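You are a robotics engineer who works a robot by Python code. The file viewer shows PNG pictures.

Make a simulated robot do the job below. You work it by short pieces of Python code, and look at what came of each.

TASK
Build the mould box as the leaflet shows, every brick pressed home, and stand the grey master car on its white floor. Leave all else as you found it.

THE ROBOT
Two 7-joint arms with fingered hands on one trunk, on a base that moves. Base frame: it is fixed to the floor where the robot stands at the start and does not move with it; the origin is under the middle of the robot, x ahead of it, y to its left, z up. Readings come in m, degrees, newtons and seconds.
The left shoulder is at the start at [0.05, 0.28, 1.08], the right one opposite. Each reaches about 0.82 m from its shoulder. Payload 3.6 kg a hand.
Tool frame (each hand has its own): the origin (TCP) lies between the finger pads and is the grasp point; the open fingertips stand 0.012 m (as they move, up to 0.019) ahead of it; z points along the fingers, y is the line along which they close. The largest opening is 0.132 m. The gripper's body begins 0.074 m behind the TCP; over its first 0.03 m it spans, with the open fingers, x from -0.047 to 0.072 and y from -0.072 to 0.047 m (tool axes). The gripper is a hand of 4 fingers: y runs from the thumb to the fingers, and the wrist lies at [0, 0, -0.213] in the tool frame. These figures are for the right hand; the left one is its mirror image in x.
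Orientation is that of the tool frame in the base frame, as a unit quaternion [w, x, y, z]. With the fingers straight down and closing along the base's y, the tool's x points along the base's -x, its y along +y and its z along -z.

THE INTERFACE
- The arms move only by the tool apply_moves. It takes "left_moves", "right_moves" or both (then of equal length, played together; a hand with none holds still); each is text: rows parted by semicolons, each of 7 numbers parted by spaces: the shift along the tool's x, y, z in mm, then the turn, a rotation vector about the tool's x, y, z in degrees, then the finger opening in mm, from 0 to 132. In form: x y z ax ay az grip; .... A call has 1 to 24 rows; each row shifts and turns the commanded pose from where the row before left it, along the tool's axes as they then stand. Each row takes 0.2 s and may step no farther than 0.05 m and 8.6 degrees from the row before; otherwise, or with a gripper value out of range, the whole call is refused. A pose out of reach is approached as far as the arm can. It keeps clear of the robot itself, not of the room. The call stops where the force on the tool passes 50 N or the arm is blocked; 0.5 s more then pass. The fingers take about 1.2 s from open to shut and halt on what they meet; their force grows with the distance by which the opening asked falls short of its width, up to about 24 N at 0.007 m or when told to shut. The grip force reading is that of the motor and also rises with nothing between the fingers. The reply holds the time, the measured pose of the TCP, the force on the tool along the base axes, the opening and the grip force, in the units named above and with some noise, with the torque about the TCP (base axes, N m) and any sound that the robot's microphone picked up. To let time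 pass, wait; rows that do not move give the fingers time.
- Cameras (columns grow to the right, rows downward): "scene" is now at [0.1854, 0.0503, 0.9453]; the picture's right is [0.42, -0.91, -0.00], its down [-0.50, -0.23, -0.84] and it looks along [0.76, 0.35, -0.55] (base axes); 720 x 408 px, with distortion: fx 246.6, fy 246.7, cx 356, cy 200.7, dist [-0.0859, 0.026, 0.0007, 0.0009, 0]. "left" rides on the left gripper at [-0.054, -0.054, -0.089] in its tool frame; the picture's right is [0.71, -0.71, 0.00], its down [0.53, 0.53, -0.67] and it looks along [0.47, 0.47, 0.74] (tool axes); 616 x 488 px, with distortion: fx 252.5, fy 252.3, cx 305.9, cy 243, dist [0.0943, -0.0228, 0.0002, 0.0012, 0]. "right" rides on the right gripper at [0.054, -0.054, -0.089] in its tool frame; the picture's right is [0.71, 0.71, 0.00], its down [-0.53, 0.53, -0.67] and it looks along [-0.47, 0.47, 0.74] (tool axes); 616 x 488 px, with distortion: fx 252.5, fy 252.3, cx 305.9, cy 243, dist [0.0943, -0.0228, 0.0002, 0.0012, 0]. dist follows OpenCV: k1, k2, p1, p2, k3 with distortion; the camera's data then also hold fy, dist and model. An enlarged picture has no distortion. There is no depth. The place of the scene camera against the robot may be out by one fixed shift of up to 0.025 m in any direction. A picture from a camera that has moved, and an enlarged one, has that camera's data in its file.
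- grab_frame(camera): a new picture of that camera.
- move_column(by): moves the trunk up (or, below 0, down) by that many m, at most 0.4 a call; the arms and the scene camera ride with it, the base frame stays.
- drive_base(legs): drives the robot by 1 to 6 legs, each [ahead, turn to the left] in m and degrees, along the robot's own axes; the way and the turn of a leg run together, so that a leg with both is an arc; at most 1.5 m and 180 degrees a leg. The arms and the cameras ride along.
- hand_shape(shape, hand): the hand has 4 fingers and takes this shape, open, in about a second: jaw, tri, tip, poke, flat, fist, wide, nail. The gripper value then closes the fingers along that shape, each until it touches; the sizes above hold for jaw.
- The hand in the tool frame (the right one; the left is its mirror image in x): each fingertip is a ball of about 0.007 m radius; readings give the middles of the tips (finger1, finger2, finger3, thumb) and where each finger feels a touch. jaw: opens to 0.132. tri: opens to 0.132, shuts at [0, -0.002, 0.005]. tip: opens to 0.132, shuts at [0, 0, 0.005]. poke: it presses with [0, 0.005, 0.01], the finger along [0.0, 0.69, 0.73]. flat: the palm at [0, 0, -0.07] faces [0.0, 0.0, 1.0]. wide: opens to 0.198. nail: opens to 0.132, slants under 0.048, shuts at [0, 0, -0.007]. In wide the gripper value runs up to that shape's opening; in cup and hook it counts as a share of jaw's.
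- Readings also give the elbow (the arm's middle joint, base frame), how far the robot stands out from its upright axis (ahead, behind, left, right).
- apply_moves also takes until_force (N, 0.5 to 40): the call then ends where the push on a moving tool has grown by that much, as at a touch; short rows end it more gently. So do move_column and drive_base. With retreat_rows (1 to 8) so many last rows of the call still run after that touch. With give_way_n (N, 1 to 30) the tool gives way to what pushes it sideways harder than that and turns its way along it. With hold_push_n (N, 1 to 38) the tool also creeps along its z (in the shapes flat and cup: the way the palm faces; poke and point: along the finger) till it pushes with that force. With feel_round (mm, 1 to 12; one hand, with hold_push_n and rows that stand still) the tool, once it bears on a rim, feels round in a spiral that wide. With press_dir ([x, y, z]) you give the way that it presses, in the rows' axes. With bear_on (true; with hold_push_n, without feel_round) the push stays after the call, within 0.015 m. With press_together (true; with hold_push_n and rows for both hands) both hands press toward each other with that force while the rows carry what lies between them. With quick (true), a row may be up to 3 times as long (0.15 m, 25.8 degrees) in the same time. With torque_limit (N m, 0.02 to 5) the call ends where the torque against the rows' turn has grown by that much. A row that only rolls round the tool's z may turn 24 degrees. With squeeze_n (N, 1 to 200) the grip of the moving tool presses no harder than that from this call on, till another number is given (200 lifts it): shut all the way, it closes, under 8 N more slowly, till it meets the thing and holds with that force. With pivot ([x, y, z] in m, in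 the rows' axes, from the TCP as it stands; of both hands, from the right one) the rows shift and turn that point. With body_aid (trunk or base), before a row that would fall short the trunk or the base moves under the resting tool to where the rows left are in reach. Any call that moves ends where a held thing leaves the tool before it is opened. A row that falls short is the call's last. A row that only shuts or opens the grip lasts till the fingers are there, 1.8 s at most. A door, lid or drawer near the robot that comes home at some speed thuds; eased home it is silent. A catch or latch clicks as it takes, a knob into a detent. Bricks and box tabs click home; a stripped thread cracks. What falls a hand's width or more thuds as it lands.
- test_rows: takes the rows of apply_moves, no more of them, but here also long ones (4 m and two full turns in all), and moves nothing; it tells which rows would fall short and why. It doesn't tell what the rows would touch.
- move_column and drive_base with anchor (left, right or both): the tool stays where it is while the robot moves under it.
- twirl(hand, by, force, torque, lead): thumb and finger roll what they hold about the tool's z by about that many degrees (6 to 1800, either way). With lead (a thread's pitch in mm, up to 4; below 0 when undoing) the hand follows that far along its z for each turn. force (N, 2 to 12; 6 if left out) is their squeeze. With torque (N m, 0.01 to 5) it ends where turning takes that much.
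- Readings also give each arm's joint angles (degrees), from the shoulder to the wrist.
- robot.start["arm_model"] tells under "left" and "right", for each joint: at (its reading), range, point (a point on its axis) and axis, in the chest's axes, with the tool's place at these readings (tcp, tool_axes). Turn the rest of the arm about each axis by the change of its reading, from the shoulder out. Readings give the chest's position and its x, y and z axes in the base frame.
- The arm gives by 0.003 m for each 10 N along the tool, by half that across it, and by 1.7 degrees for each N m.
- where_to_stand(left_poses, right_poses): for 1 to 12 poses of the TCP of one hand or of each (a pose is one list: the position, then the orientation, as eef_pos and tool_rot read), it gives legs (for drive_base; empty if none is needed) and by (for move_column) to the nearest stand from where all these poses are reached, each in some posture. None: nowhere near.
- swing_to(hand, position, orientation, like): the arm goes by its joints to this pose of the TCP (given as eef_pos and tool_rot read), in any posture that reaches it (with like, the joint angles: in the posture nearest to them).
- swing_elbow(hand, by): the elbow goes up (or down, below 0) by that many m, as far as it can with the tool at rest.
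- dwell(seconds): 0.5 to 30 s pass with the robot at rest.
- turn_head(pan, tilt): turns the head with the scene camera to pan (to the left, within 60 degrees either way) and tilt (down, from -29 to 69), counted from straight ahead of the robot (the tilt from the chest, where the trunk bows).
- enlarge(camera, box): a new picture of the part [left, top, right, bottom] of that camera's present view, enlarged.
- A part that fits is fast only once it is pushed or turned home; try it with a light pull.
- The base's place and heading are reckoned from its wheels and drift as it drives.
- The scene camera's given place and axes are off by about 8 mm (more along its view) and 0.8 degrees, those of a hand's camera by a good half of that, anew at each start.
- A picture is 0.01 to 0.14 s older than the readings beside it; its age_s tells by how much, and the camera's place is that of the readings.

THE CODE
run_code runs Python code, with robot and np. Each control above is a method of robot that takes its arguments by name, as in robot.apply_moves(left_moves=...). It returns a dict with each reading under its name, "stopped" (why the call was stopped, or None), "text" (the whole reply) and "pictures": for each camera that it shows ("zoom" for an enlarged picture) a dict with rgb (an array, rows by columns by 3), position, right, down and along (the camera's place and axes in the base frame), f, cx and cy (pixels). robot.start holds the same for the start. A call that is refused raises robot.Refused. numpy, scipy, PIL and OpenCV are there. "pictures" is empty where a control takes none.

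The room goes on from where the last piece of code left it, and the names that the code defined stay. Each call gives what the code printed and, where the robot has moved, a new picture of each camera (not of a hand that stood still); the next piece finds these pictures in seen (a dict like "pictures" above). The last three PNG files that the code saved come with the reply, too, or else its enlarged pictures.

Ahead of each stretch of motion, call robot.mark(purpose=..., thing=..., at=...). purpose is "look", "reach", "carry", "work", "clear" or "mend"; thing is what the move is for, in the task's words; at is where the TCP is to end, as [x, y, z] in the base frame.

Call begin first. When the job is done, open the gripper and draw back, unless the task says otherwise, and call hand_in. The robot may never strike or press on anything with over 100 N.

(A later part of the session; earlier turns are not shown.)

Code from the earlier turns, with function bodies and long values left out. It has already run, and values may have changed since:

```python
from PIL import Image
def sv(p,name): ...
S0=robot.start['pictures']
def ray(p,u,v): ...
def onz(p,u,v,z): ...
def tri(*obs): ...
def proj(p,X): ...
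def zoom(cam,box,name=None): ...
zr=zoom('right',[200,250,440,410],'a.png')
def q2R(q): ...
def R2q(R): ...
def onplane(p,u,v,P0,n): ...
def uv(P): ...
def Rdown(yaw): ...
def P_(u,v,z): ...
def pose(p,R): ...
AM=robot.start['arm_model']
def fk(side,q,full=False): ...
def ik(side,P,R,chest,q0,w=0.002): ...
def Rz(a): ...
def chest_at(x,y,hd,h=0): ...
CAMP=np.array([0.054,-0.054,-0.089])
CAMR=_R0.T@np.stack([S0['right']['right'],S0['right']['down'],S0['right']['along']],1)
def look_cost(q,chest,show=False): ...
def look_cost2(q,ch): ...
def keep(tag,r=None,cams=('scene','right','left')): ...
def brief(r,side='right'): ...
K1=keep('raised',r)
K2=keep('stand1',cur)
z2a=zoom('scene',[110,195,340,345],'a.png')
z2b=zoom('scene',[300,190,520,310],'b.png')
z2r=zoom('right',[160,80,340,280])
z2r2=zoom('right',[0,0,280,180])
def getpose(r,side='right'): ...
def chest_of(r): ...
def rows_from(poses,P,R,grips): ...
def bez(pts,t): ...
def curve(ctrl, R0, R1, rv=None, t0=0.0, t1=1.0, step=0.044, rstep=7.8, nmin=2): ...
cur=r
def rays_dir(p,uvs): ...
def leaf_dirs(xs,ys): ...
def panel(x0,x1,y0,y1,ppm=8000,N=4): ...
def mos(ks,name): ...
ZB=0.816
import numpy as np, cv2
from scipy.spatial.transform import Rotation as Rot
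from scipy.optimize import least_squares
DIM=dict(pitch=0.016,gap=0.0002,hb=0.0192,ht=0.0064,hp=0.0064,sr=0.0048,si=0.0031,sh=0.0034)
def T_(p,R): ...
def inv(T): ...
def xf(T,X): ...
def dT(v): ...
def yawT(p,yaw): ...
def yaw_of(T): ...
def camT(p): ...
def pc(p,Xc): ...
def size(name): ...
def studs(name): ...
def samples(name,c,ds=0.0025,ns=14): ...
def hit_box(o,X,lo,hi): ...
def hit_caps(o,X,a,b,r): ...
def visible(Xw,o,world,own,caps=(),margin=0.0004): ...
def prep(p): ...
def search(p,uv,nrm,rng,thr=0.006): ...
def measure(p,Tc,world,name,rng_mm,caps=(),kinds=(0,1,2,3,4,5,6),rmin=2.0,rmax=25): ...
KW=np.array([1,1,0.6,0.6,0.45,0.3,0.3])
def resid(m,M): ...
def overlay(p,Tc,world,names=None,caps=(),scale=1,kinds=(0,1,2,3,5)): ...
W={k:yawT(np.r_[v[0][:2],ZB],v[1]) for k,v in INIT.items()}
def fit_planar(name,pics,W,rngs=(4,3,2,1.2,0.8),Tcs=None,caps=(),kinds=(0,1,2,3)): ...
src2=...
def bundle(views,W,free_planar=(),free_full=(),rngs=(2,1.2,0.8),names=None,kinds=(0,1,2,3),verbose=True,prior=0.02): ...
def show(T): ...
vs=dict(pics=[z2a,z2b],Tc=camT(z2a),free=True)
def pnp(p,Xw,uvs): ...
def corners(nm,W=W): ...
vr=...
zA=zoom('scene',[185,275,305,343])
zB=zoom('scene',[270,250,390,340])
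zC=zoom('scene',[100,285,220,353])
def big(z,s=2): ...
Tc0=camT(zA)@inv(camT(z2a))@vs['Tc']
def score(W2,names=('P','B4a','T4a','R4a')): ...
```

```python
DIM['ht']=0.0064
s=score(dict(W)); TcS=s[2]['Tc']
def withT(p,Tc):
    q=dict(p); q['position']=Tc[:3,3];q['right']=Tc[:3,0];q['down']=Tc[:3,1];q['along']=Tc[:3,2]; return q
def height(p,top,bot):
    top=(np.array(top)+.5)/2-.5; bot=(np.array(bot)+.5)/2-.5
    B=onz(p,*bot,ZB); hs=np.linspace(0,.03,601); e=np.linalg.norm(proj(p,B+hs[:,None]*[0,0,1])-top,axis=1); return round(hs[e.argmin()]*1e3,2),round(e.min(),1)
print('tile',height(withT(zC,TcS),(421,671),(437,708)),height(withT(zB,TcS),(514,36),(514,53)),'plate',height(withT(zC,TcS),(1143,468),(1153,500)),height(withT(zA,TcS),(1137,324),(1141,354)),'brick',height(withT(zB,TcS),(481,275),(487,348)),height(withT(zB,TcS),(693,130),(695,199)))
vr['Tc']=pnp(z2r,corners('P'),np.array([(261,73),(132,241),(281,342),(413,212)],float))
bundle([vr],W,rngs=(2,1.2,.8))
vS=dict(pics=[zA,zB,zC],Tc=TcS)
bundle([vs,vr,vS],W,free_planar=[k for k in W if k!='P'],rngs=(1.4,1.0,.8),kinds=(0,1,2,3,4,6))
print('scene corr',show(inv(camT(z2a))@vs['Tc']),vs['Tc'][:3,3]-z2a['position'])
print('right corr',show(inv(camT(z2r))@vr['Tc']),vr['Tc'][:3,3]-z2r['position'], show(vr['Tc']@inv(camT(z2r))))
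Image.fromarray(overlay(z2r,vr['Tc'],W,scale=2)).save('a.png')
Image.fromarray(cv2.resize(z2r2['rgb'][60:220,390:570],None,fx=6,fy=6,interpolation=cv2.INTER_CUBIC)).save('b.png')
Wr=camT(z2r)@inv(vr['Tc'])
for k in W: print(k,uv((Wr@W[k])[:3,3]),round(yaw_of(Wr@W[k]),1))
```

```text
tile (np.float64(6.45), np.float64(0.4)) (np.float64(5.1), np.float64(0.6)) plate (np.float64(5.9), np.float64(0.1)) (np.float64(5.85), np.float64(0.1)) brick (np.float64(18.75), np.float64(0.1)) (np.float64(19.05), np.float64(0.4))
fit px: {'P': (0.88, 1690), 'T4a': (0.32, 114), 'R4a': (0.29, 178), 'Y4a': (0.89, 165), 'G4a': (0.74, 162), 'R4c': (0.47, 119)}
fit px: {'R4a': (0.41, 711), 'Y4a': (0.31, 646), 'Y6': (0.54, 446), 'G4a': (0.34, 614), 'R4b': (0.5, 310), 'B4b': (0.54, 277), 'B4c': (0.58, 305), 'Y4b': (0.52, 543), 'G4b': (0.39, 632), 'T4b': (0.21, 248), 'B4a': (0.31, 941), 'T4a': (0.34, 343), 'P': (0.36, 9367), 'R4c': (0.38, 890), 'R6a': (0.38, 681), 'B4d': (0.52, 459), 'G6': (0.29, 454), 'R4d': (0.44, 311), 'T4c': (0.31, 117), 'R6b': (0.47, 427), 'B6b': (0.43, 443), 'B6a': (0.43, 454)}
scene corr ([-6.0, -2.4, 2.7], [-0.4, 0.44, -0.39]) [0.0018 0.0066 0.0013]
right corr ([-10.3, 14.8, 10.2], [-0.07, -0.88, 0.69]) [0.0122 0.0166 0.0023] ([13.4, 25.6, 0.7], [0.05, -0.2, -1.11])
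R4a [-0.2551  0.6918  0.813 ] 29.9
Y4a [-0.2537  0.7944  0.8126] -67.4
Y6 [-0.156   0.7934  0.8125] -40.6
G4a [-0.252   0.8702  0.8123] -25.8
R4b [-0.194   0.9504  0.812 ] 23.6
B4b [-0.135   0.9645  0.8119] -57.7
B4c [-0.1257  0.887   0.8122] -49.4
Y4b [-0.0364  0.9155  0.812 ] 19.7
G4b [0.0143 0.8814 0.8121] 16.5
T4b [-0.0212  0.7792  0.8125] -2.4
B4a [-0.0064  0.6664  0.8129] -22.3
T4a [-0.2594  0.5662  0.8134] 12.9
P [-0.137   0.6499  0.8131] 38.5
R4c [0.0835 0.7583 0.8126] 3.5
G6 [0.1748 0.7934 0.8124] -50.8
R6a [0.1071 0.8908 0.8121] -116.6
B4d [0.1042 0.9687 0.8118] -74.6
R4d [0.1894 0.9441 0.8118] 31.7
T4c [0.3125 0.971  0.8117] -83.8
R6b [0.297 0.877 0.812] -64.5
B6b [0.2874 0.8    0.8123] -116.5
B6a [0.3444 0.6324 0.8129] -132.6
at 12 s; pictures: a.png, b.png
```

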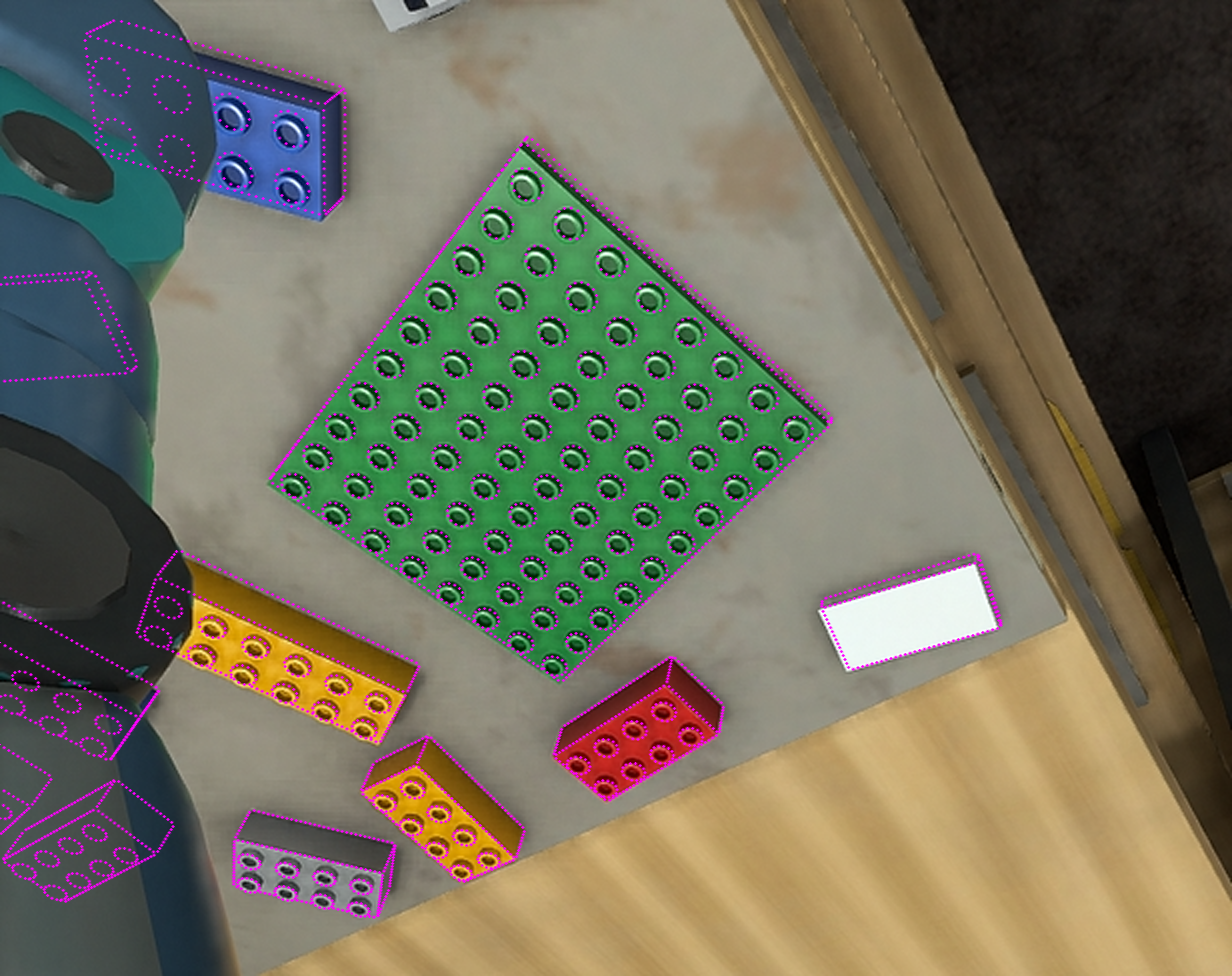

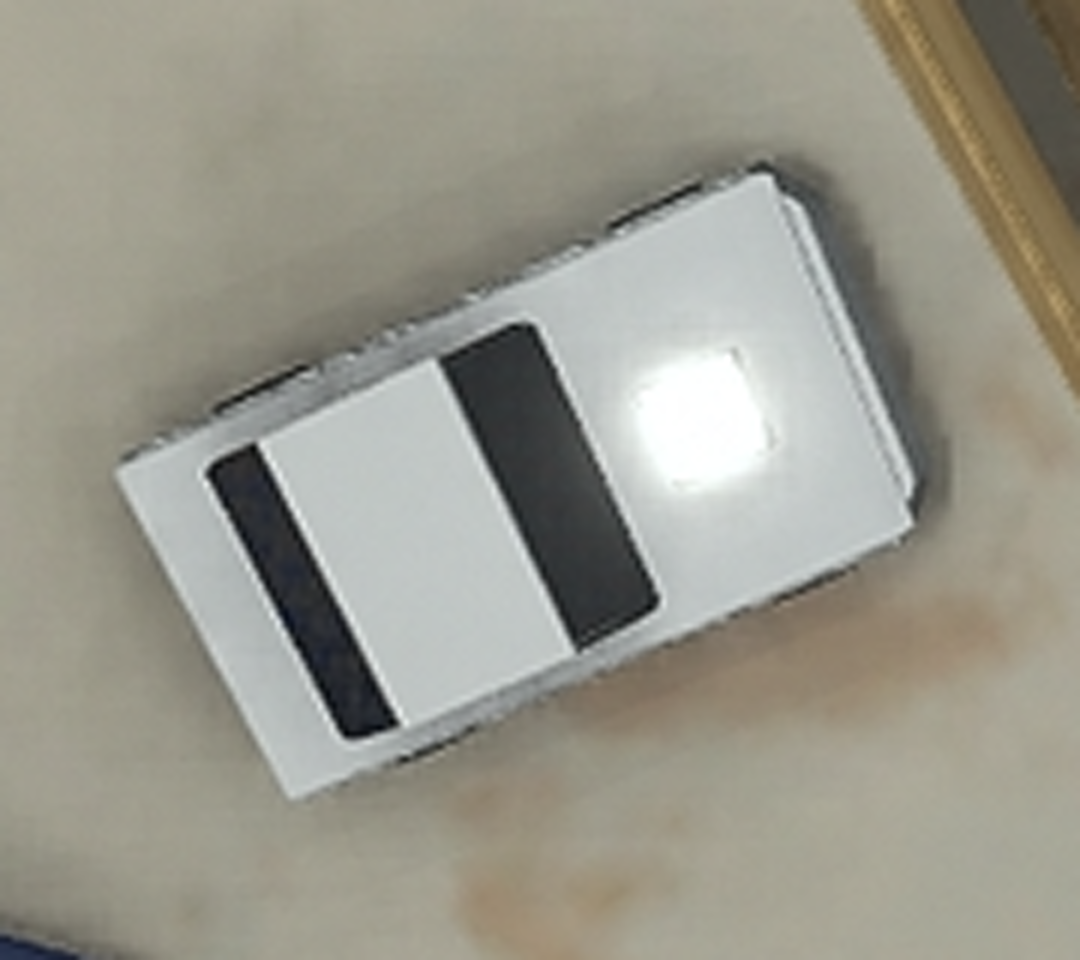

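```python
DIM['hp']=0.006
pB=withT(zB,vS['Tc']); pR=withT(z2r2,vr['Tc'])
pts={'deckRL':((498,397),(292,798)),'deckRR':((645,401),(118,467)),'deckFL':((408,697),(913,522)),'deckFR':((577,706),(770,176)),
'roofRL':((490,427),(400,725)),'roofRR':((617,431),(258,444)),'roofFL':((463,501),(578,652)),'roofFR':((598,506),(440,360)),'wsL':((459,567),(660,603)),'wsR':((590,571),(532,323))}
CP={}
for k,(a,b) in pts.items():
    X,e=tri((pB,*((np.array(a)+.5)/2-.5)),(pR,*((np.array(b)+.5)/6-.5+[390,60]))); CP[k]=X
cc=np.mean([CP[k] for k in CP if 'deck' in k],0); ax=CP['deckFL']+CP['deckFR']-CP['deckRL']-CP['deckRR']
Tcar=yawT([cc[0],cc[1],ZB],np.degrees(np.arctan2(ax[1],ax[0]))); print(show(Tcar),uv(Tcar[:3,3]))
for k in CP: print(k,np.round(xf(inv(Tcar),CP[k])*1e3,1))
print('base corner',tri((S0['left'],383,38),(K1['left'],*[383,38])) if 0 else '')
Image.fromarray(np.hstack([K1['left']['rgb'],K1['right']['rgb']])).save('a.png')
Image.fromarray(np.hstack([cv2.resize(x['rgb'][:200,330:616],None,fx=2,fy=2,interpolation=cv2.INTER_CUBIC) for x in (S0['left'],K2['left'])])).save('b.png')
```

```text
([545.1, 224.5, 816.0], [-0.0, -0.0, -168.35]) [-0.0112  0.5894  0.816 ]
deckRL [-34.1 -14.5  10.2]
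deckRR [-34.   14.5  10.3]
deckFL [ 34.3 -14.    7.9]
deckFR [33.8 14.   6.5]
roofRL [-17.9 -11.9  17.5]
roofRR [-18.1  12.   17.3]
roofFL [  1.8 -12.1  18.6]
roofFR [ 1.5 12.  18.1]
wsL [  8.8 -11.7  10.3]
wsR [ 8.6 11.6 10.1]
base corner
at 12 s; pictures: a.png, b.png
```

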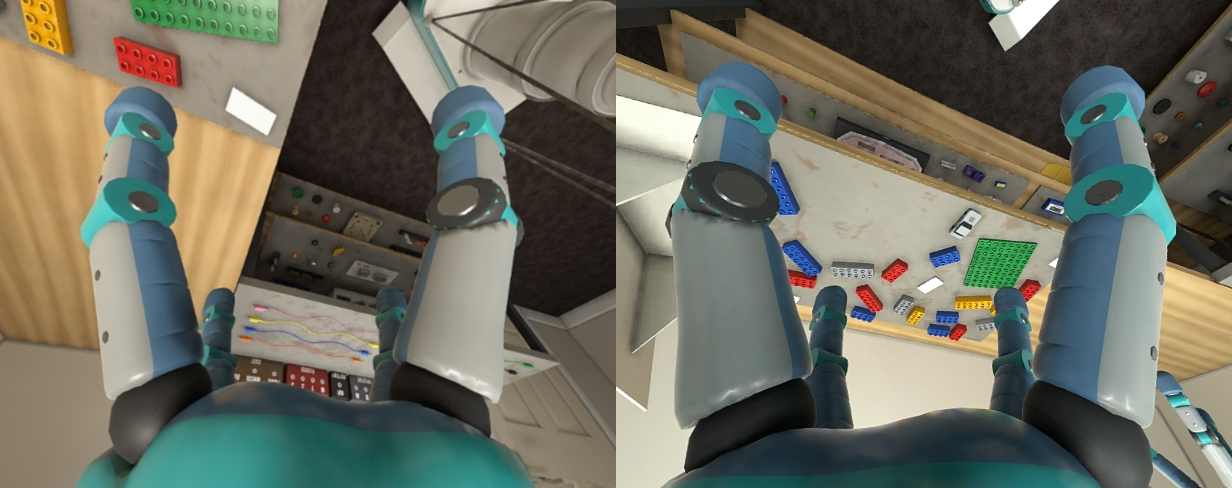

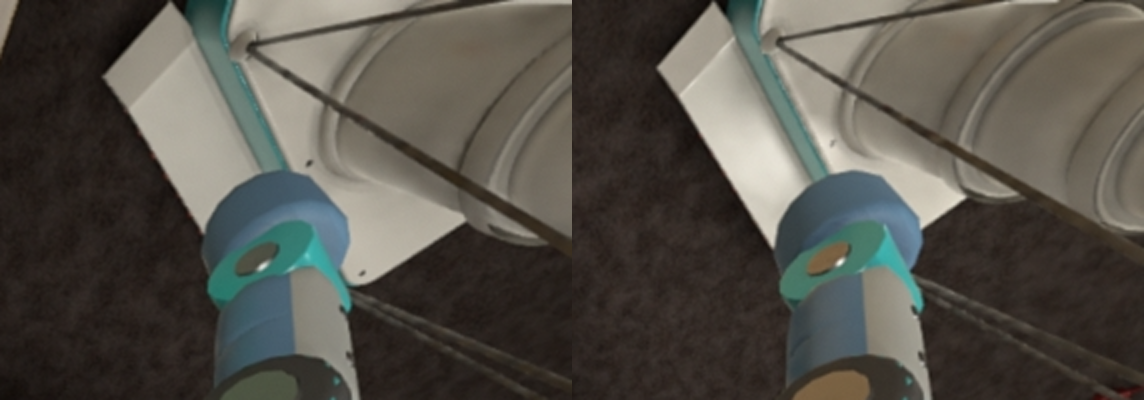

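```python
print('base corner',tri((S0['left'],383,38),(S0['right'],401,57)),tri((S0['left'],416,1),(S0['right'],383,25)))
print(cur['right_fingertips'],cur['stands out'],cur['robot x, y, heading'],cur['chest position'])
pr=K2['right']
print('bench edge',[uv(onz(z2r,*q,0.80)) for q in [(405,5),(615,350)]],'board edge',[uv(onz(z2r,*q,0.813)) for q in [(365,0),(533,308)]])
print('K1 edges',[uv(onz(K1['right'],*q,0.80)) for q in [(0,70),(430,232)]],[uv(onz(K1['right'],*q,0.813)) for q in [(0,99),(200,172),(440,240)]])
WB={k:Wr@W[k] for k in W}
picks=np.array([uv(WB[k][:3,3])[:2] for k in W if k!='P']+[uv((Wr@Tcar)[:3,3])[:2]])
places=np.array([uv(xf(WB['P'],np.array([x,y,0])))[:2] for x in (-.064,.064) for y in (-.048,.048)])
def shoulder(u0,v0,rel,h):
    a=np.radians(rel); f=np.array([-np.sin(a),np.cos(a)]); rgt=np.array([np.cos(a),np.sin(a)])
    return np.r_[np.array([u0,v0])+f*(0.0355+0.0117*(1-h/0.15))+rgt*0.28,1.0815+h]
for rel in (45,55,60,65,70,75,80):
    v0=0.505-0.035-(0.25*np.cos(np.radians(rel))+0.225*np.sin(np.radians(rel)))
    for h in (0.05,0.1,0.15):
        best=None
        for u0 in np.arange(-.2,.1,.005):
            s=shoulder(u0,v0,rel,h); d=np.linalg.norm(np.c_[picks,np.full(len(picks),0.813+0.025+0.213)]-s,axis=1)
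            if best is None or d.max()<best[0]: best=(d.max(),d.min(),u0,s)
        print(rel,h,round(v0,3),np.round(best[:3],3),best[3])
```

```text
base corner (array([0.2381, 0.2205, 0.0794]), [0.0027, 0.0027]) (array([0.2373, 0.1179, 0.076 ]), [0.0021, 0.0021])
[[0.0931, 0.0, -0.0069], [-0.0002, 0.0714, 0.005], [-0.0933, 0.0001, -0.006], [0.0, -0.0735, 0.0048]] [0.474, 0.25, 0.629, 0.88] [0.0835, -0.0019, 38.9] [0.0837, -0.0014, 1.2236]
bench edge [array([-0.0657,  0.5015,  0.8   ]), array([-0.3739,  0.4691,  0.8   ])] board edge [array([-0.0512,  0.5189,  0.813 ]), array([-0.2918,  0.5135,  0.813 ])]
K1 edges [array([0.5504, 0.5463, 0.8   ]), array([-0.1871,  0.5314,  0.8   ])] [array([0.5503, 0.5812, 0.813 ]), array([0.2884, 0.5787, 0.813 ]), array([-0.21  ,  0.5342,  0.813 ])]
45 0.05 0.134 [ 0.655  0.239 -0.085] [0.0824 0.3627 1.1315]
45 0.1 0.134 [ 0.666  0.263 -0.085] [0.0851 0.36   1.1815]
45 0.15 0.134 [ 0.68   0.292 -0.09 ] [0.0829 0.3572 1.2315]
55 0.05 0.142 [ 0.625  0.209 -0.045] [0.0801 0.3965 1.1315]
55 0.1 0.142 [ 0.635  0.236 -0.045] [0.0833 0.3943 1.1815]
55 0.15 0.142 [ 0.649  0.267 -0.05 ] [0.0815 0.392  1.2315]
60 0.05 0.15 [ 0.609  0.195 -0.02 ] [0.0825 0.4143 1.1315]
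60 0.1 0.15 [ 0.619  0.221 -0.025] [0.0809 0.4123 1.1815]
60 0.15 0.15 [ 0.634  0.255 -0.03 ] [0.0793 0.4104 1.2315]
65 0.05 0.16 [0.592 0.18  0.   ] [0.0791 0.4325 1.1315]
65 0.1 0.16 [0.603 0.209 0.   ] [0.0826 0.4308 1.1815]
65 0.15 0.16 [ 0.616  0.244 -0.005] [0.0812 0.4292 1.2315]
70 0.05 0.173 [0.575 0.166 0.025] [0.0801 0.451  1.1315]
70 0.1 0.173 [0.586 0.196 0.02 ] [0.0787 0.4497 1.1815]
70 0.15 0.173 [0.601 0.234 0.02 ] [0.0824 0.4483 1.2315]
75 0.05 0.188 [0.559 0.154 0.05 ] [0.0806 0.4696 1.1315]
75 0.1 0.188 [0.569 0.185 0.045] [0.0794 0.4686 1.1815]
75 0.15 0.188 [0.584 0.223 0.04 ] [0.0782 0.4676 1.2315]
80 0.05 0.205 [0.544 0.139 0.07 ] [0.076  0.4883 1.1315]
80 0.1 0.205 [0.553 0.175 0.07 ] [0.0798 0.4876 1.1815]
80 0.15 0.205 [0.567 0.215 0.065] [0.0787 0.4869 1.2315]
at 12 s; pictures: none, as the robot has not moved
```

```python
def chest_model(u0,v0,rel,h):
    hd=21.3+rel; b=P_(u0,v0,0); k=1-h/0.15
    return (b+Rz(hd)@np.array([0.0004+0.0113*k,0,1.0737+h]), Rz(hd)@Rot.from_euler('y',0.63+3.0*k,degrees=True).as_matrix())
def best_posture(P,ch,q0):
    cp,cR=ch; rg=np.array(AM['right']['range'],float); mid=rg.mean(1); half=(rg[:,1]-rg[:,0])/2
    def f(q6):
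        q=np.r_[q6,0]; p,r=fk('right',q); m=half[:6]-abs(q6-mid[:6])
        return np.r_[(cp+cR@p-P)*300,((cR@r)[:,2]-[0,0,-1])*60,np.maximum(0,30-m)*0.01,(q6-q0[:6])*0.0005]
    s=least_squares(f,np.clip(q0[:6],rg[:6,0]+1.1,rg[:6,1]-1.1),bounds=(rg[:6,0]+1,rg[:6,1]-1),max_nfev=60)
    q=np.r_[s.x,0]; p,r,pts,_=fk('right',q,True); m=half[:6]-abs(s.x-mid[:6])
    return q,np.linalg.norm(s.fun[:3])/300,m.min(),int(m.argmin())+1,cp+cR@pts[3],np.degrees(np.arctan2(*(cR@r)[1::-1,1]))
tg={k:WB[k][:3,3]+[0,0,0.025] for k in ['T4c','R4b','B4b','B4d','B6a','T4a','B4a','R4c','G4a']}
tg['car']=(Wr@Tcar)[:3,3]+[0,0,.025]
tg['pNR']=xf(WB['P'],np.array([-.064,-.048,.03])); tg['pNRhi']=xf(WB['P'],np.array([-.064,-.048,.12])); tg['pFL']=xf(WB['P'],np.array([.064,.048,.03]))
for st in [(0.0,0.16,65,0.05),(0.022,0.173,70,0.1),(0.045,0.188,75,0.12)]:
    ch=chest_model(*st); print(st)
    for k,P in tg.items():
        q,e,m,j,el,yw=best_posture(P,ch,np.array([60,70,-30,80,90,-95,0.]))
        print('  ',k,q[:6].round(),'err %.3f margin %.0f j%d'%(e,m,j),'elbow',uv(el).round(2),'yaw at j7=0: %.0f'%yw)
```

```text
(0.0, 0.16, 65, 0.05)
   T4c [-30.  87.   3.  33. 114. -75.] err 0.000 margin 31 j4 elbow [0.26 0.69 1.11] yaw at j7=0: 16
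   R4b [ 57.  63. -46.  34.  79. -85.] err 0.000 margin 30 j6 elbow [-0.01  0.73  1.08] yaw at j7=0: 66
   B4b [ 48.  70. -40.  43.  81. -85.] err 0.000 margin 30 j6 elbow [0.04 0.74 1.08] yaw at j7=0: 66
   B4d [  9. 102. -47.  62. 123. -62.] err 0.000 margin 41 j5 elbow [0.2  0.72 1.17] yaw at j7=0: 47
   B6a [-30. 127. -95. 125.  80.  36.] err 0.000 margin 19 j4 elbow [0.18 0.69 1.28] yaw at j7=0: 84
   T4a [ 61.  62. -64. 115.  78. -85.] err 0.000 margin 29 j4 elbow [-0.02  0.73  1.08] yaw at j7=0: 151
   B4a [ -3. 121. -34. 138.  84. -41.] err 0.000 margin 6 j4 elbow [0.18 0.69 1.27] yaw at j7=0: 128
   R4c [ 41. 127. -89. 124. 100. -38.] err 0.000 margin 20 j2 elbow [0.24 0.66 1.28] yaw at j7=0: 88
   G4a [ 56.  65. -51.  57.  82. -85.] err 0.000 margin 30 j6 elbow [0.   0.73 1.08] yaw at j7=0: 88
   car [-65. 116.  33. 143.  79. -52.] err 0.019 margin 1 j4 elbow [0.17 0.71 1.23] yaw at j7=0: 143
   pNR [  5.  84. -17. 142.  75. -86.] err 0.000 margin 2 j4 elbow [0.19 0.72 1.08] yaw at j7=0: 142
   pNRhi [  6.  96.  -0. 143.  97. -87.] err 0.003 margin 1 j4 elbow [0.19 0.72 1.16] yaw at j7=0: 141
   pFL [ 42.  77. -45. 109.  81. -85.] err 0.000 margin 30 j6 elbow [0.08 0.74 1.09] yaw at j7=0: 126
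(0.022, 0.173, 70, 0.1)
   T4c [-42.  87. -10.  41. 135. -61.] err 0.000 margin 24 j1 elbow [0.27 0.71 1.17] yaw at j7=0: 16
   R4b [ 46.  64. -40.  38.  78. -81.] err 0.000 margin 34 j6 elbow [-0.    0.74  1.1 ] yaw at j7=0: 70
   B4b [ 36.  72. -37.  46.  83. -79.] err 0.000 margin 36 j6 elbow [0.05 0.75 1.11] yaw at j7=0: 69
   B4d [ -0. 102. -51.  65. 131. -51.] err 0.000 margin 33 j5 elbow [0.18 0.74 1.21] yaw at j7=0: 46
   B6a [  -9.  116. -117.  124.   94.   34.] err 0.000 margin 20 j4 elbow [0.21 0.72 1.29] yaw at j7=0: 70
   T4a [ 49.  59. -60. 112.  70. -85.] err 0.000 margin 30 j6 elbow [-0.02  0.73  1.09] yaw at j7=0: 151
   B4a [-37. 109.  -5. 135.  70. -46.] err 0.000 margin 9 j4 elbow [0.18 0.73 1.26] yaw at j7=0: 139
   R4c [ 27. 121. -88. 124.  89. -26.] err 0.000 margin 20 j4 elbow [0.2  0.71 1.31] yaw at j7=0: 102
   G4a [ 45.  63. -42.  58.  76. -82.] err 0.000 margin 33 j6 elbow [0.   0.74 1.1 ] yaw at j7=0: 90
   car [ -23.   56.   -0.  143.   57. -101.] err 0.021 margin 1 j4 elbow [0.26 0.66 1.01] yaw at j7=0: 128
   pNR [  3.  82. -28. 141.  64. -80.] err 0.000 margin 3 j4 elbow [0.17 0.75 1.12] yaw at j7=0: 147
   pNRhi [ -0.  77.  -0. 143.  83. -99.] err 0.007 margin 1 j4 elbow [0.18 0.74 1.1 ] yaw at j7=0: 144
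   pFL [ 32.  74. -43. 108.  75. -81.] err 0.000 margin 34 j6 elbow [0.08 0.75 1.11] yaw at j7=0: 129
(0.045, 0.188, 75, 0.12)
   T4c [-55.  75.  16.  49. 114. -62.] err 0.000 margin 11 j1 elbow [0.3  0.71 1.18] yaw at j7=0: 24
   R4b [ 37.  68. -38.  45.  81. -77.] err 0.000 margin 38 j6 elbow [0.02 0.76 1.12] yaw at j7=0: 76
   B4b [ 27.  76. -36.  53.  88. -74.] err 0.000 margin 41 j6 elbow [0.07 0.77 1.13] yaw at j7=0: 74
   B4d [-26. 102. -32.  70. 134. -45.] err 0.000 margin 30 j5 elbow [0.18 0.76 1.24] yaw at j7=0: 48
   B6a [ -15.  107. -117.  125.  104.   42.] err 0.000 margin 19 j4 elbow [0.2  0.75 1.27] yaw at j7=0: 63
   T4a [ 43.  59. -56. 112.  67. -85.] err 0.000 margin 30 j6 elbow [-0.03  0.74  1.09] yaw at j7=0: 154
   B4a [-37.  98.  -7. 137.  62. -53.] err 0.000 margin 7 j4 elbow [0.2  0.76 1.23] yaw at j7=0: 143
   R4c [ 10. 120. -80. 126.  76. -18.] err 0.000 margin 18 j4 elbow [0.17 0.74 1.33] yaw at j7=0: 120
   G4a [ 38.  67. -41.  62.  78. -79.] err 0.000 margin 36 j6 elbow [0.01 0.76 1.11] yaw at j7=0: 94
   car [ -26.   44.   -0.  143.   47. -106.] err 0.022 margin 1 j4 elbow [0.26 0.64 0.99] yaw at j7=0: 126
   pNR [ -2.  79. -28. 141.  59. -80.] err 0.000 margin 3 j4 elbow [0.16 0.77 1.12] yaw at j7=0: 152
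   pNRhi [  -4.   73.   -0.  143.   78. -101.] err 0.011 margin 1 j4 elbow [0.16 0.76 1.1 ] yaw at j7=0: 146
   pFL [ 28.  77. -44. 109.  74. -77.] err 0.000 margin 35 j4 elbow [0.07 0.77 1.13] yaw at j7=0: 133
at 12 s; pictures: none, as the robot has not moved
```

```python
tg={k:WB[k][:3,3]+[0,0,0.025] for k in ['T4c','R4b','B4b','B4d','B6a','B4a','G4a','R4d']}
tg['car']=(Wr@Tcar)[:3,3]+[0,0,.025]
tg['pNR']=xf(WB['P'],np.array([-.064,-.032,.07])); tg['pNRhi']=xf(WB['P'],np.array([-.064,-.032,.11]))
for rel in (45,55,62,70):
    v0=0.505-0.03-(0.245*np.cos(np.radians(rel))+0.222*np.sin(np.radians(rel)))
    for h in (0.06,0.15):
        for us in (0.06,0.10,0.14):
            u0=us-shoulder(0,v0,rel,h)[0]; ch=chest_model(u0,v0,rel,h); s=''
            for k,P in tg.items():
                q,e,m,j,el,yw=best_posture(P,ch,np.array([50,70,-40,80,90,-90,0.]))
                s+=' %s:%.0f%s'%(k,q[3],'' if e<0.001 else '(%.0f)'%(e*1e3))
            print(rel,h,us,'u0 %.3f v0 %.3f'%(u0,v0),s)
```

```text
45 0.06 0.06 u0 -0.108 v0 0.145  T4c:11(25) R4b:11(16) B4b:11(12) B4d:12 B6a:110 B4a:127 G4a:33 R4d:32 car:143(4) pNR:137 pNRhi:138
45 0.06 0.1 u0 -0.068 v0 0.145  T4c:11(18) R4b:11(24) B4b:11(19) B4d:16 B6a:117 B4a:124 G4a:11(5) R4d:38 car:143 pNR:132 pNRhi:133
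45 0.06 0.14 u0 -0.028 v0 0.145  T4c:11(13) R4b:11(33) B4b:11(26) B4d:12 B6a:123 B4a:122 G4a:11(17) R4d:42 car:139 pNR:127 pNRhi:128
45 0.15 0.06 u0 -0.113 v0 0.145  T4c:11(39) R4b:11(29) B4b:11(26) B4d:11(13) B6a:101 B4a:118 G4a:11(8) R4d:11(7) car:135 pNR:129 pNRhi:133
45 0.15 0.1 u0 -0.073 v0 0.145  T4c:11(32) R4b:11(38) B4b:11(32) B4d:11(13) B6a:108 B4a:116 G4a:11(18) R4d:11(4) car:132 pNR:125 pNRhi:128
45 0.15 0.14 u0 -0.033 v0 0.145  T4c:11(25) R4b:11(48) B4b:11(41) B4d:11(13) B6a:114 B4a:113 G4a:11(30) R4d:11(2) car:129 pNR:120 pNRhi:123
55 0.06 0.06 u0 -0.066 v0 0.153  T4c:11(10) R4b:11(2) B4b:26 B4d:47 B6a:117 B4a:132 G4a:52 R4d:54 car:143(18) pNR:142 pNRhi:143
55 0.06 0.1 u0 -0.026 v0 0.153  T4c:11(3) R4b:11(10) B4b:11(4) B4d:49 B6a:123 B4a:130 G4a:37 R4d:57 car:143(11) pNR:137 pNRhi:138
55 0.06 0.14 u0 0.014 v0 0.153  T4c:27 R4b:11(20) B4b:11(12) B4d:48 B6a:129 B4a:127 G4a:11(4) R4d:60 car:143 pNR:131 pNRhi:132
55 0.15 0.06 u0 -0.072 v0 0.153  T4c:11(22) R4b:11(14) B4b:11(10) B4d:28 B6a:108 B4a:124 G4a:34 R4d:38 car:140 pNR:134 pNRhi:138
55 0.15 0.1 u0 -0.032 v0 0.153  T4c:11(15) R4b:11(23) B4b:11(17) B4d:29 B6a:115 B4a:122 G4a:11(5) R4d:43 car:137 pNR:130 pNRhi:133
55 0.15 0.14 u0 0.008 v0 0.153  T4c:11(9) R4b:11(33) B4b:11(25) B4d:28 B6a:120 B4a:119 G4a:11(17) R4d:46 car:134 pNR:124 pNRhi:128
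62 0.06 0.06 u0 -0.034 v0 0.164  T4c:21 R4b:39 B4b:46 B4d:60 B6a:121 B4a:138 G4a:61 R4d:63 car:143(21) pNR:143(4) pNRhi:143(6)
62 0.06 0.1 u0 0.006 v0 0.164  T4c:37 R4b:15 B4b:35 B4d:61 B6a:128 B4a:134 G4a:50 R4d:68 car:143(20) pNR:140 pNRhi:141
62 0.06 0.14 u0 0.046 v0 0.164  T4c:46 R4b:11(10) B4b:11(2) B4d:60 B6a:134 B4a:131 G4a:31 R4d:70 car:143(9) pNR:134 pNRhi:135
62 0.15 0.06 u0 -0.040 v0 0.164  T4c:11(10) R4b:11(3) B4b:23 B4d:47 B6a:113 B4a:129 G4a:48 R4d:53 car:143 pNR:138 pNRhi:142
62 0.15 0.1 u0 -0.000 v0 0.164  T4c:11(3) R4b:11(12) B4b:11(5) B4d:48 B6a:119 B4a:126 G4a:31 R4d:57 car:141 pNR:133 pNRhi:137
62 0.15 0.14 u0 0.040 v0 0.164  T4c:28 R4b:11(22) B4b:11(13) B4d:47 B6a:124 B4a:123 G4a:11(8) R4d:59 car:137 pNR:127 pNRhi:131
70 0.06 0.06 u0 0.004 v0 0.183  T4c:47 R4b:54 B4b:60 B4d:72 B6a:125 B4a:143 G4a:70 R4d:76 car:143(33) pNR:143(13) pNRhi:143(15)
70 0.06 0.1 u0 0.044 v0 0.183  T4c:55 R4b:44 B4b:52 B4d:73 B6a:132 B4a:140 G4a:60 R4d:79 car:143(30) pNR:143 pNRhi:143(2)
70 0.06 0.14 u0 0.084 v0 0.183  T4c:57(3) R4b:24 B4b:42 B4d:72 B6a:139 B4a:136 G4a:47 R4d:81 car:143(17) pNR:138 pNRhi:139
70 0.15 0.06 u0 -0.002 v0 0.183  T4c:29 R4b:40 B4b:47 B4d:62 B6a:117 B4a:133 G4a:60 R4d:66 car:143(10) pNR:142 pNRhi:143(5)
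70 0.15 0.1 u0 0.038 v0 0.183  T4c:42 R4b:18 B4b:37 B4d:62 B6a:123 B4a:131 G4a:48 R4d:69 car:143 pNR:137 pNRhi:140
70 0.15 0.14 u0 0.078 v0 0.183  T4c:49 R4b:11(10) B4b:12 B4d:62 B6a:129 B4a:128 G4a:27 R4d:72 car:140 pNR:131 pNRhi:134
at 12 s; pictures: none, as the robot has not moved
```

```python
v0_=dict(pics=[zr],Tc=inv(Wr)@camT(zr),names=['B4a','R4c','T4b','G4b','Y4b','B4c','B4b','R4b'])
# coarse start from three hand-picked corners of the tile and plate
Xw=np.array([corners('P')[1],*corners('T4b')]); print(pc(zr,xf(inv(v0_['Tc']),Xw)).round())
bundle([v0_],W,rngs=(8,5,3,2,1.2))
Image.fromarray(overlay(zr,v0_['Tc'],W,scale=2)).save('a.png')
W0=camT(zr)@inv(v0_['Tc']); print('plate from start',show(W0@W['P']),'from stand1',show(WB['P']))
for h in (0.04,0.07,0.10):
  for u0 in (0.02,0.04):
    ch=chest_model(u0,0.148,66,h); s=''
    for k,P in tg.items():
        q,e,m,j,el,yw=best_posture(P,ch,np.array([50,70,-40,80,90,-90,0.]))
        s+=' %s:%.0f%s'%(k,q[3],'' if e<0.001 else '(%.0f)'%(e*1e3))
    print(h,u0,s)
```

```text
[[399. 278.]
 [311. 258.]
 [253. 284.]
 [278. 297.]
 [336. 273.]]
fit px: {'B4a': (0.27, 170), 'R4c': (0.36, 171), 'T4b': (0.18, 117), 'G4b': (0.34, 172), 'Y4b': (0.48, 170), 'B4c': (0.5, 164), 'B4b': (0.36, 149), 'R4b': (0.33, 140)}
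plate from start ([555.4, 369.0, 810.3], [0.01, 0.22, 38.64]) from stand1 ([555.7, 363.7, 813.1], [0.02, 0.21, 38.47])
0.04 0.02  T4c:30 R4b:11(1) B4b:32 B4d:58 B6a:127 B4a:136 G4a:49 R4d:66 car:143(13) pNR:140 pNRhi:140
0.04 0.04  T4c:36 R4b:11(6) B4b:21 B4d:58 B6a:130 B4a:133 G4a:42 R4d:67 car:143(16) pNR:137 pNRhi:138
0.07 0.02  T4c:26 R4b:11(4) B4b:24 B4d:55 B6a:125 B4a:132 G4a:45 R4d:62 car:143(15) pNR:138 pNRhi:140
0.07 0.04  T4c:33 R4b:11(9) B4b:11(2) B4d:55 B6a:128 B4a:130 G4a:36 R4d:64 car:143(10) pNR:136 pNRhi:137
0.1 0.02  T4c:13 R4b:11(8) B4b:11(2) B4d:51 B6a:123 B4a:129 G4a:39 R4d:60 car:143(6) pNR:136 pNRhi:138
0.1 0.04  T4c:27 R4b:11(13) B4b:11(6) B4d:51 B6a:126 B4a:128 G4a:27 R4d:61 car:143(1) pNR:134 pNRhi:136
at 12 s; pictures: a.png
```

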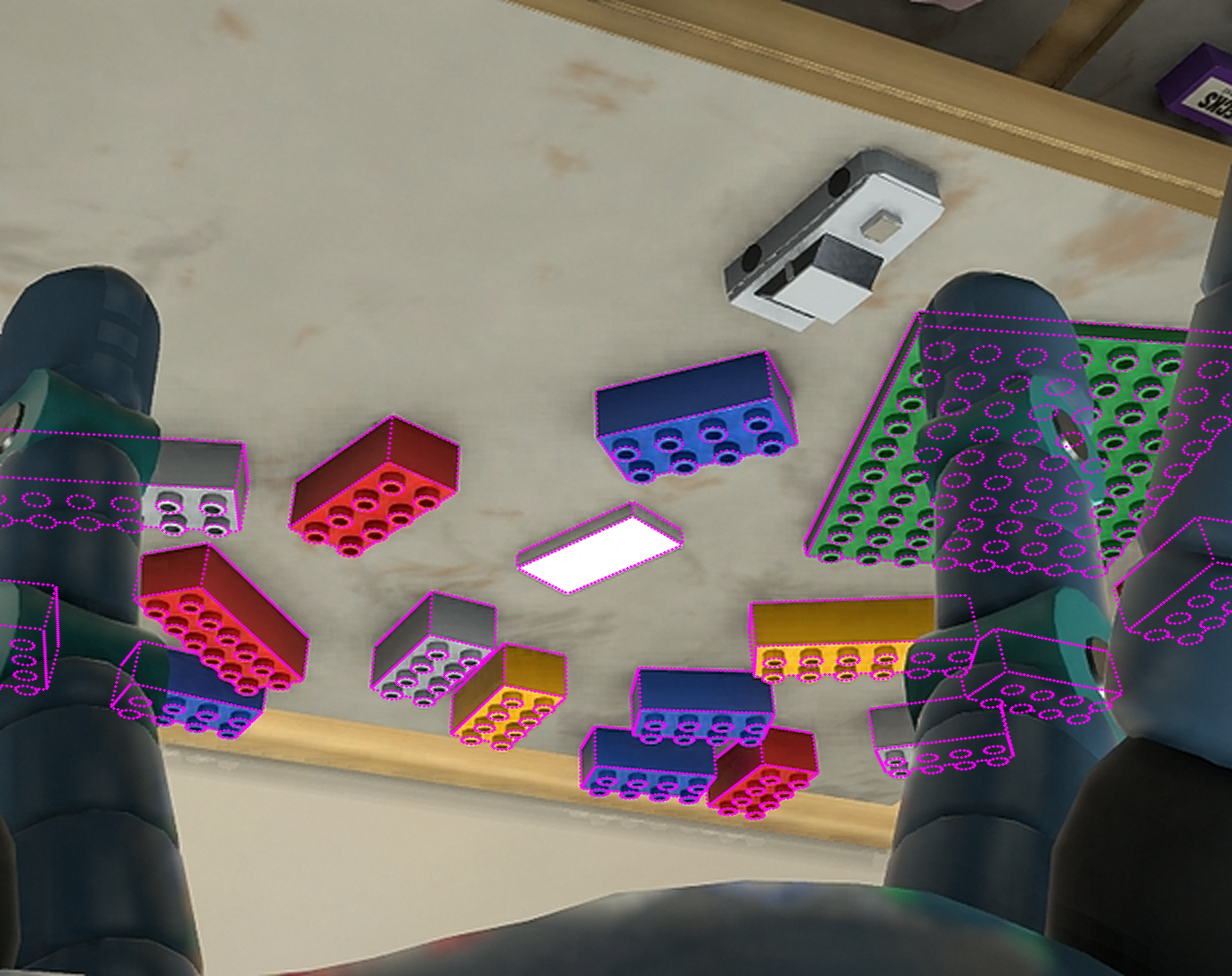

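```python
pz=withT(zr,Wr@v0_['Tc'])
print('board rear',[uv(onz(pz,*(np.array(q)/2),0.813)) for q in [(270,712),(890,805)]])
for z in (0.80,0.79): print('bench rear',[uv(onz(pz,*(np.array(q)/2),z)) for q in [(165,745),(890,850)]],'wall?',[uv(onz(pz,*(np.array(q)/2),z)) for q in [(170,775),(885,880)]],'front',[uv(onz(pz,*(np.array(q)/2),z)) for q in [(770,0),(1230,160),(700,10),(1225,175)]])
print('board front',[uv(onz(pz,*(np.array(q)/2),0.813)) for q in [(512,0),(1215,217)]])
def base_T(x,y,hd): return yawT([x,y,0],hd)
b=P_(0.028,0.148,0); Bf=base_T(b[0],b[1],21.3+66); Bn=base_T(*cur['robot x, y, heading'])
tgt=Bn@inv(Bf)@T_(WB['T4b'][:3,3]*[1,1,0]+[0,0,1.175],Rdown(177.6))
print(tgt[:3,3],uv(tgt[:3,3]))
P0,R0=getpose(cur); path=curve([P0,(P0+tgt[:3,3])/2+[0,0,.04],tgt[:3,3]],R0,tgt[:3,:3])
rows=rows_from(path,P0,R0,[84]*len(path)); print(len(path),robot.test_rows(right_moves=rows)['text'])
```

```text
board rear [array([0.0571, 1.0028, 0.813 ]), array([-0.3026,  0.9884,  0.813 ])]
bench rear [array([0.091 , 1.1024, 0.8   ]), array([-0.3713,  1.0884,  0.8   ])] wall? [array([0.0786, 1.1451, 0.8   ]), array([-0.4014,  1.1401,  0.8   ])] front [array([0.0539, 0.5026, 0.8   ]), array([-0.1114,  0.5021,  0.8   ]), array([0.0702, 0.5137, 0.8   ]), array([-0.115 ,  0.5081,  0.8   ])]
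bench rear [array([0.087 , 1.1303, 0.79  ]), array([-0.3916,  1.1158,  0.79  ])] wall? [array([0.0741, 1.1744, 0.79  ]), array([-0.4227,  1.1692,  0.79  ])] front [array([0.0485, 0.5094, 0.79  ]), array([-0.1226,  0.5089,  0.79  ]), array([0.0654, 0.5209, 0.79  ]), array([-0.1262,  0.5151,  0.79  ])]
board front [array([0.1243, 0.5214, 0.813 ]), array([-0.1112,  0.5154,  0.813 ])]
[ 0.6678 -0.2457  1.175 ] [0.4715 0.5329 1.175 ]
7 every row is in reach
right fingertips at the last pose, as now bent (base frame): [[0.597, -0.304, 1.183], [0.624, -0.19, 1.171], [0.741, -0.187, 1.184], [0.715, -0.302, 1.172]]
at 12 s; pictures: scene
```

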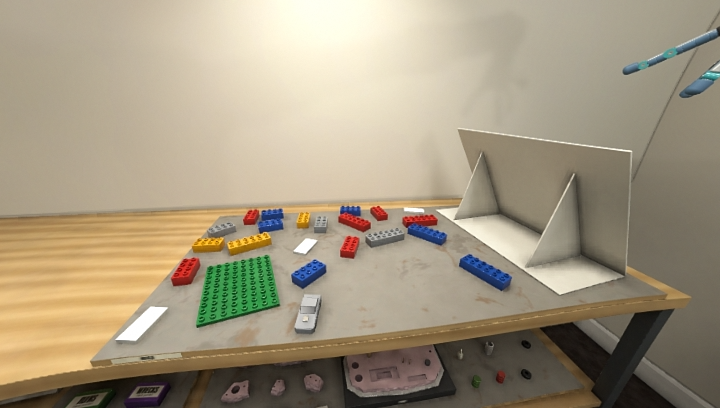

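```python
robot.mark(purpose='reach',thing='white tile',at=[float(x) for x in WB['T4b'][:3,3]+[0,0,0.018]])
r=robot.apply_moves(right_moves=rows); brief(r); print(r['right_fingertips'])
r=robot.drive_base(legs=[[0.066,0]]); brief(r); cur=r
b=r['robot x, y, heading']; print(b,uv(np.array([b[0],b[1],0])),r['chest position'],r['stands out'])
```

```text
t 14.0 stopped None pos [0.669, -0.2448, 1.1733] rot [0.003, -0.332, 0.943, 0.0] F [-0.1, 0.6, -0.1] open 0.0839 grip 0.1 q [65.2, 117.9, -57.3, 104.9, 113.4, -94.0, -82.4]
[[0.0954, -0.0003, -0.0103], [0.0002, 0.0477, 0.0052], [-0.0958, 0.0007, -0.0084], [-0.0003, -0.0493, 0.0047]]
t 15.6 stopped None pos [0.723, -0.2023, 1.173] rot [0.002, -0.334, 0.942, 0.0] F [-0.1, 0.0, -0.7] open 0.0839 grip 0.1 q [65.2, 117.9, -57.3, 104.9, 113.4, -94.0, -82.4]
[0.1326, 0.0387, 39.0] [0.0121 0.1376 0.    ] [0.1361, 0.0408, 1.2239] [0.474, 0.259, 0.629, 0.639]
at 16 s; pictures: scene, right, left
```

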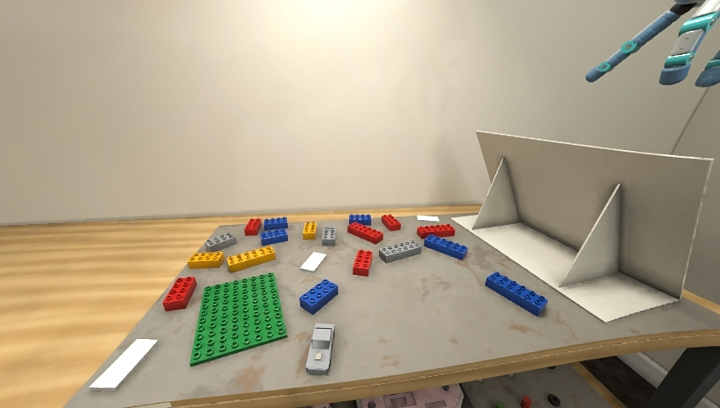

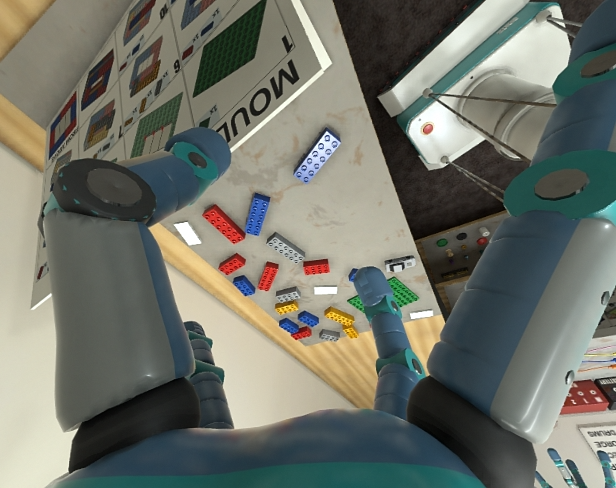

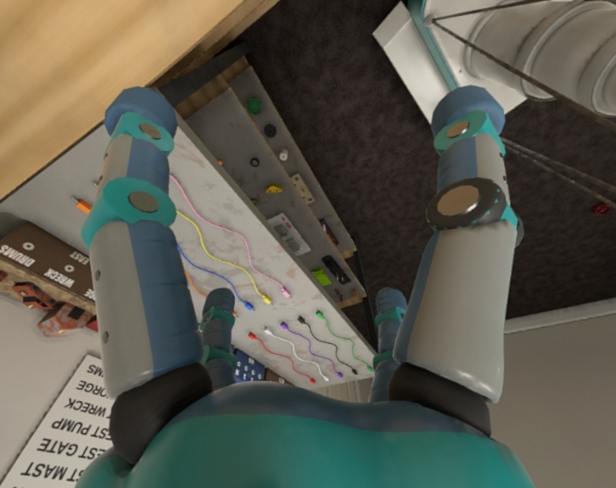

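```python
K4=keep('stand2a',cur)
z4r=zoom('right',[160,110,460,350])
r=robot.drive_base(legs=[[0,48]]); brief(r)
b=r['robot x, y, heading']; print(b,uv(np.array([b[0],b[1],0])),r['chest position'],uv(np.array(r['chest position'])),r['stands out'])
r=robot.turn_head(pan=-60,tilt=30); cur=r
K5=keep('stand2',cur)
```

```text
t 18.5 stopped None pos [0.7397, 0.3056, 1.1732] rot [0.003, -0.682, 0.732, 0.0] F [0.2, 0.5, -0.7] open 0.0839 grip 0.0 q [65.1, 117.8, -57.2, 105.1, 113.4, -93.8, -82.2]
[0.1631, 0.039, 86.0] [0.0229 0.1661 0.    ] [0.1627, 0.0422, 1.223] [0.0198 0.1669 1.223 ] [0.474, 0.257, 0.629, 0.638]
at 20 s; pictures: scene, right, left, 102_zoom.png
```

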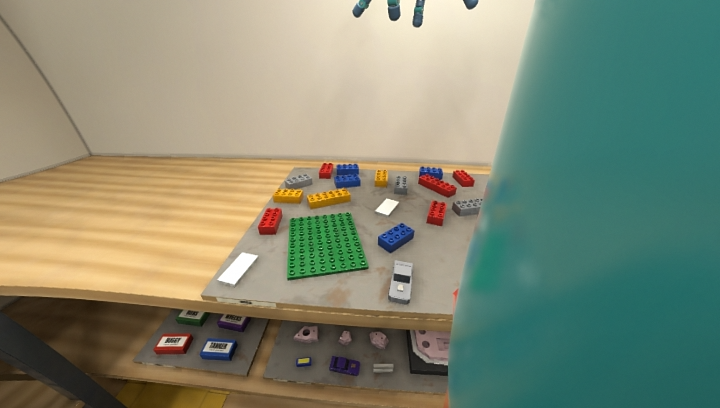

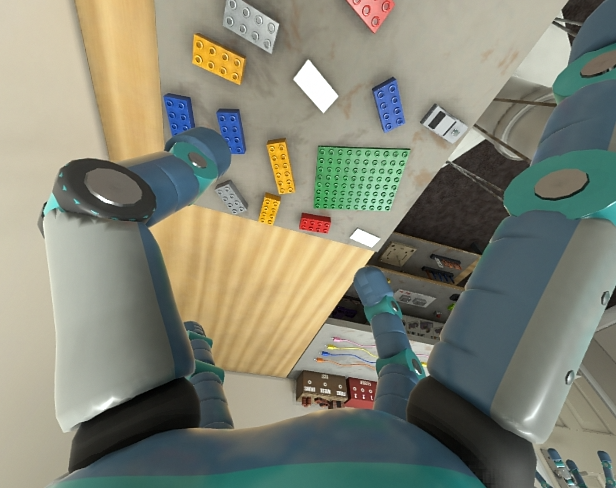

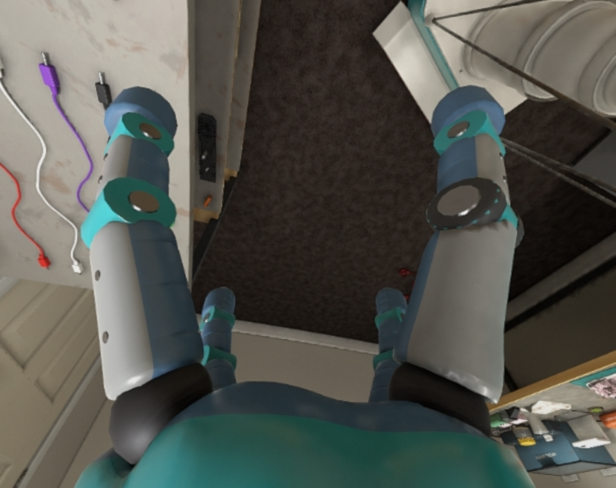

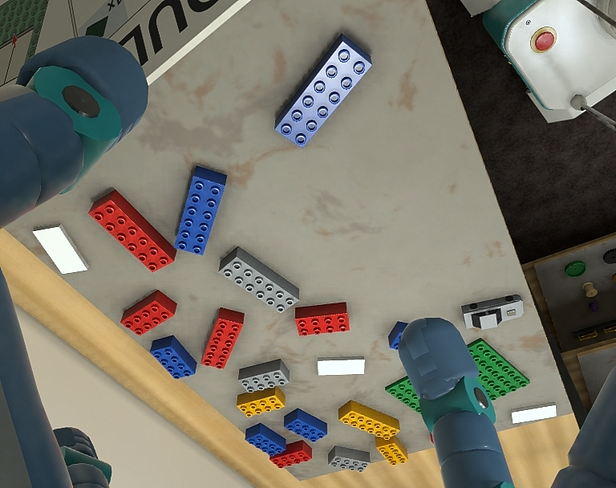

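```python
def finger_caps(Tt,tips):
    caps=[]
    for t in tips:
        t=np.array(t,float); r=np.hypot(t[0],t[1]); e=np.r_[t[:2]/max(r,1e-6),0]
        base=e*0.036+[0,0,-0.085]; L=np.linalg.norm(t-base); bulge=np.sqrt(max(0.107**2-L*L,0))*0.4
        d=(t-base)/L; nrm=e-d*(e@d); nrm/=np.linalg.norm(nrm)
        k1=base+(t-base)*0.40+nrm*bulge; k2=base+(t-base)*0.78+nrm*bulge*0.7
        for a,b,rr in [(base,k1,0.0125),(k1,k2,0.011),(k2,t,0.0095)]: caps.append((xf(Tt,a),xf(Tt,b),rr))
    caps.append((xf(Tt,np.array([0,0,-0.113])),xf(Tt,np.array([0,0,-0.112])),0.046))
    return caps
TM=T_(CAMP,CAMR); u_,_,vt_=np.linalg.svd(CAMR); TM[:3,:3]=u_@vt_   # nominal mount
def draw_caps(p,Tc,caps,im,scale=1):
    Hh,Ww=p['rgb'].shape[:2]; gu,gv=np.meshgrid(np.arange(0,Ww,2),np.arange(0,Hh,2))
    K=np.array([[p['f'],0,p['cx']],[0,p.get('fy',p['f']),p['cy']],[0,0,1.]])
    q=cv2.undistortPoints(np.stack([gu,gv],-1).reshape(-1,1,2).astype(float),K,np.array(p.get('dist',np.zeros(5)),float))[:,0]
    X=xf(Tc,np.c_[q,np.ones(len(q))]); m=np.zeros(len(X),bool)
    for a,b,r in caps: m|=hit_caps(Tc[:3,3],X,a,b,r)
    m=cv2.resize(m.reshape(gu.shape).astype(np.uint8),(im.shape[1],im.shape[0]))
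    cs,_=cv2.findContours(m,cv2.RETR_LIST,cv2.CHAIN_APPROX_NONE); cv2.drawContours(im,cs,-1,(255,255,0),1); return im
z5a=zoom('right',[290,50,490,260]); z5b=zoom('right',[140,0,400,240]); z5s=zoom('scene',[210,155,490,310])
Tt=camT(z5a)@inv(TM); caps=finger_caps(inv(Wr)@Tt,cur['right_fingertips'])
v5=dict(pics=[z5a,z5b],Tc=inv(Wr)@camT(z5a),caps=caps)
v4=dict(pics=[z4r],Tc=inv(Wr)@camT(z4r),caps=finger_caps(inv(Wr)@camT(z4r)@inv(TM),cur['right_fingertips']))
v5s=dict(pics=[z5s],Tc=camT(z5s)); 
Image.fromarray(np.hstack([overlay(z5a,v5['Tc'],W),overlay(z4r,v4['Tc'],W)])).save('a.png')
Image.fromarray(overlay(z5s,v5s['Tc'],W,scale=2)).save('b.png')
Image.fromarray(draw_caps(K5['right'],v5['Tc'],caps,K5['right']['rgb'].copy())).save('c.png')
```

```text
at 20 s; pictures: a.png, b.png, c.png
```

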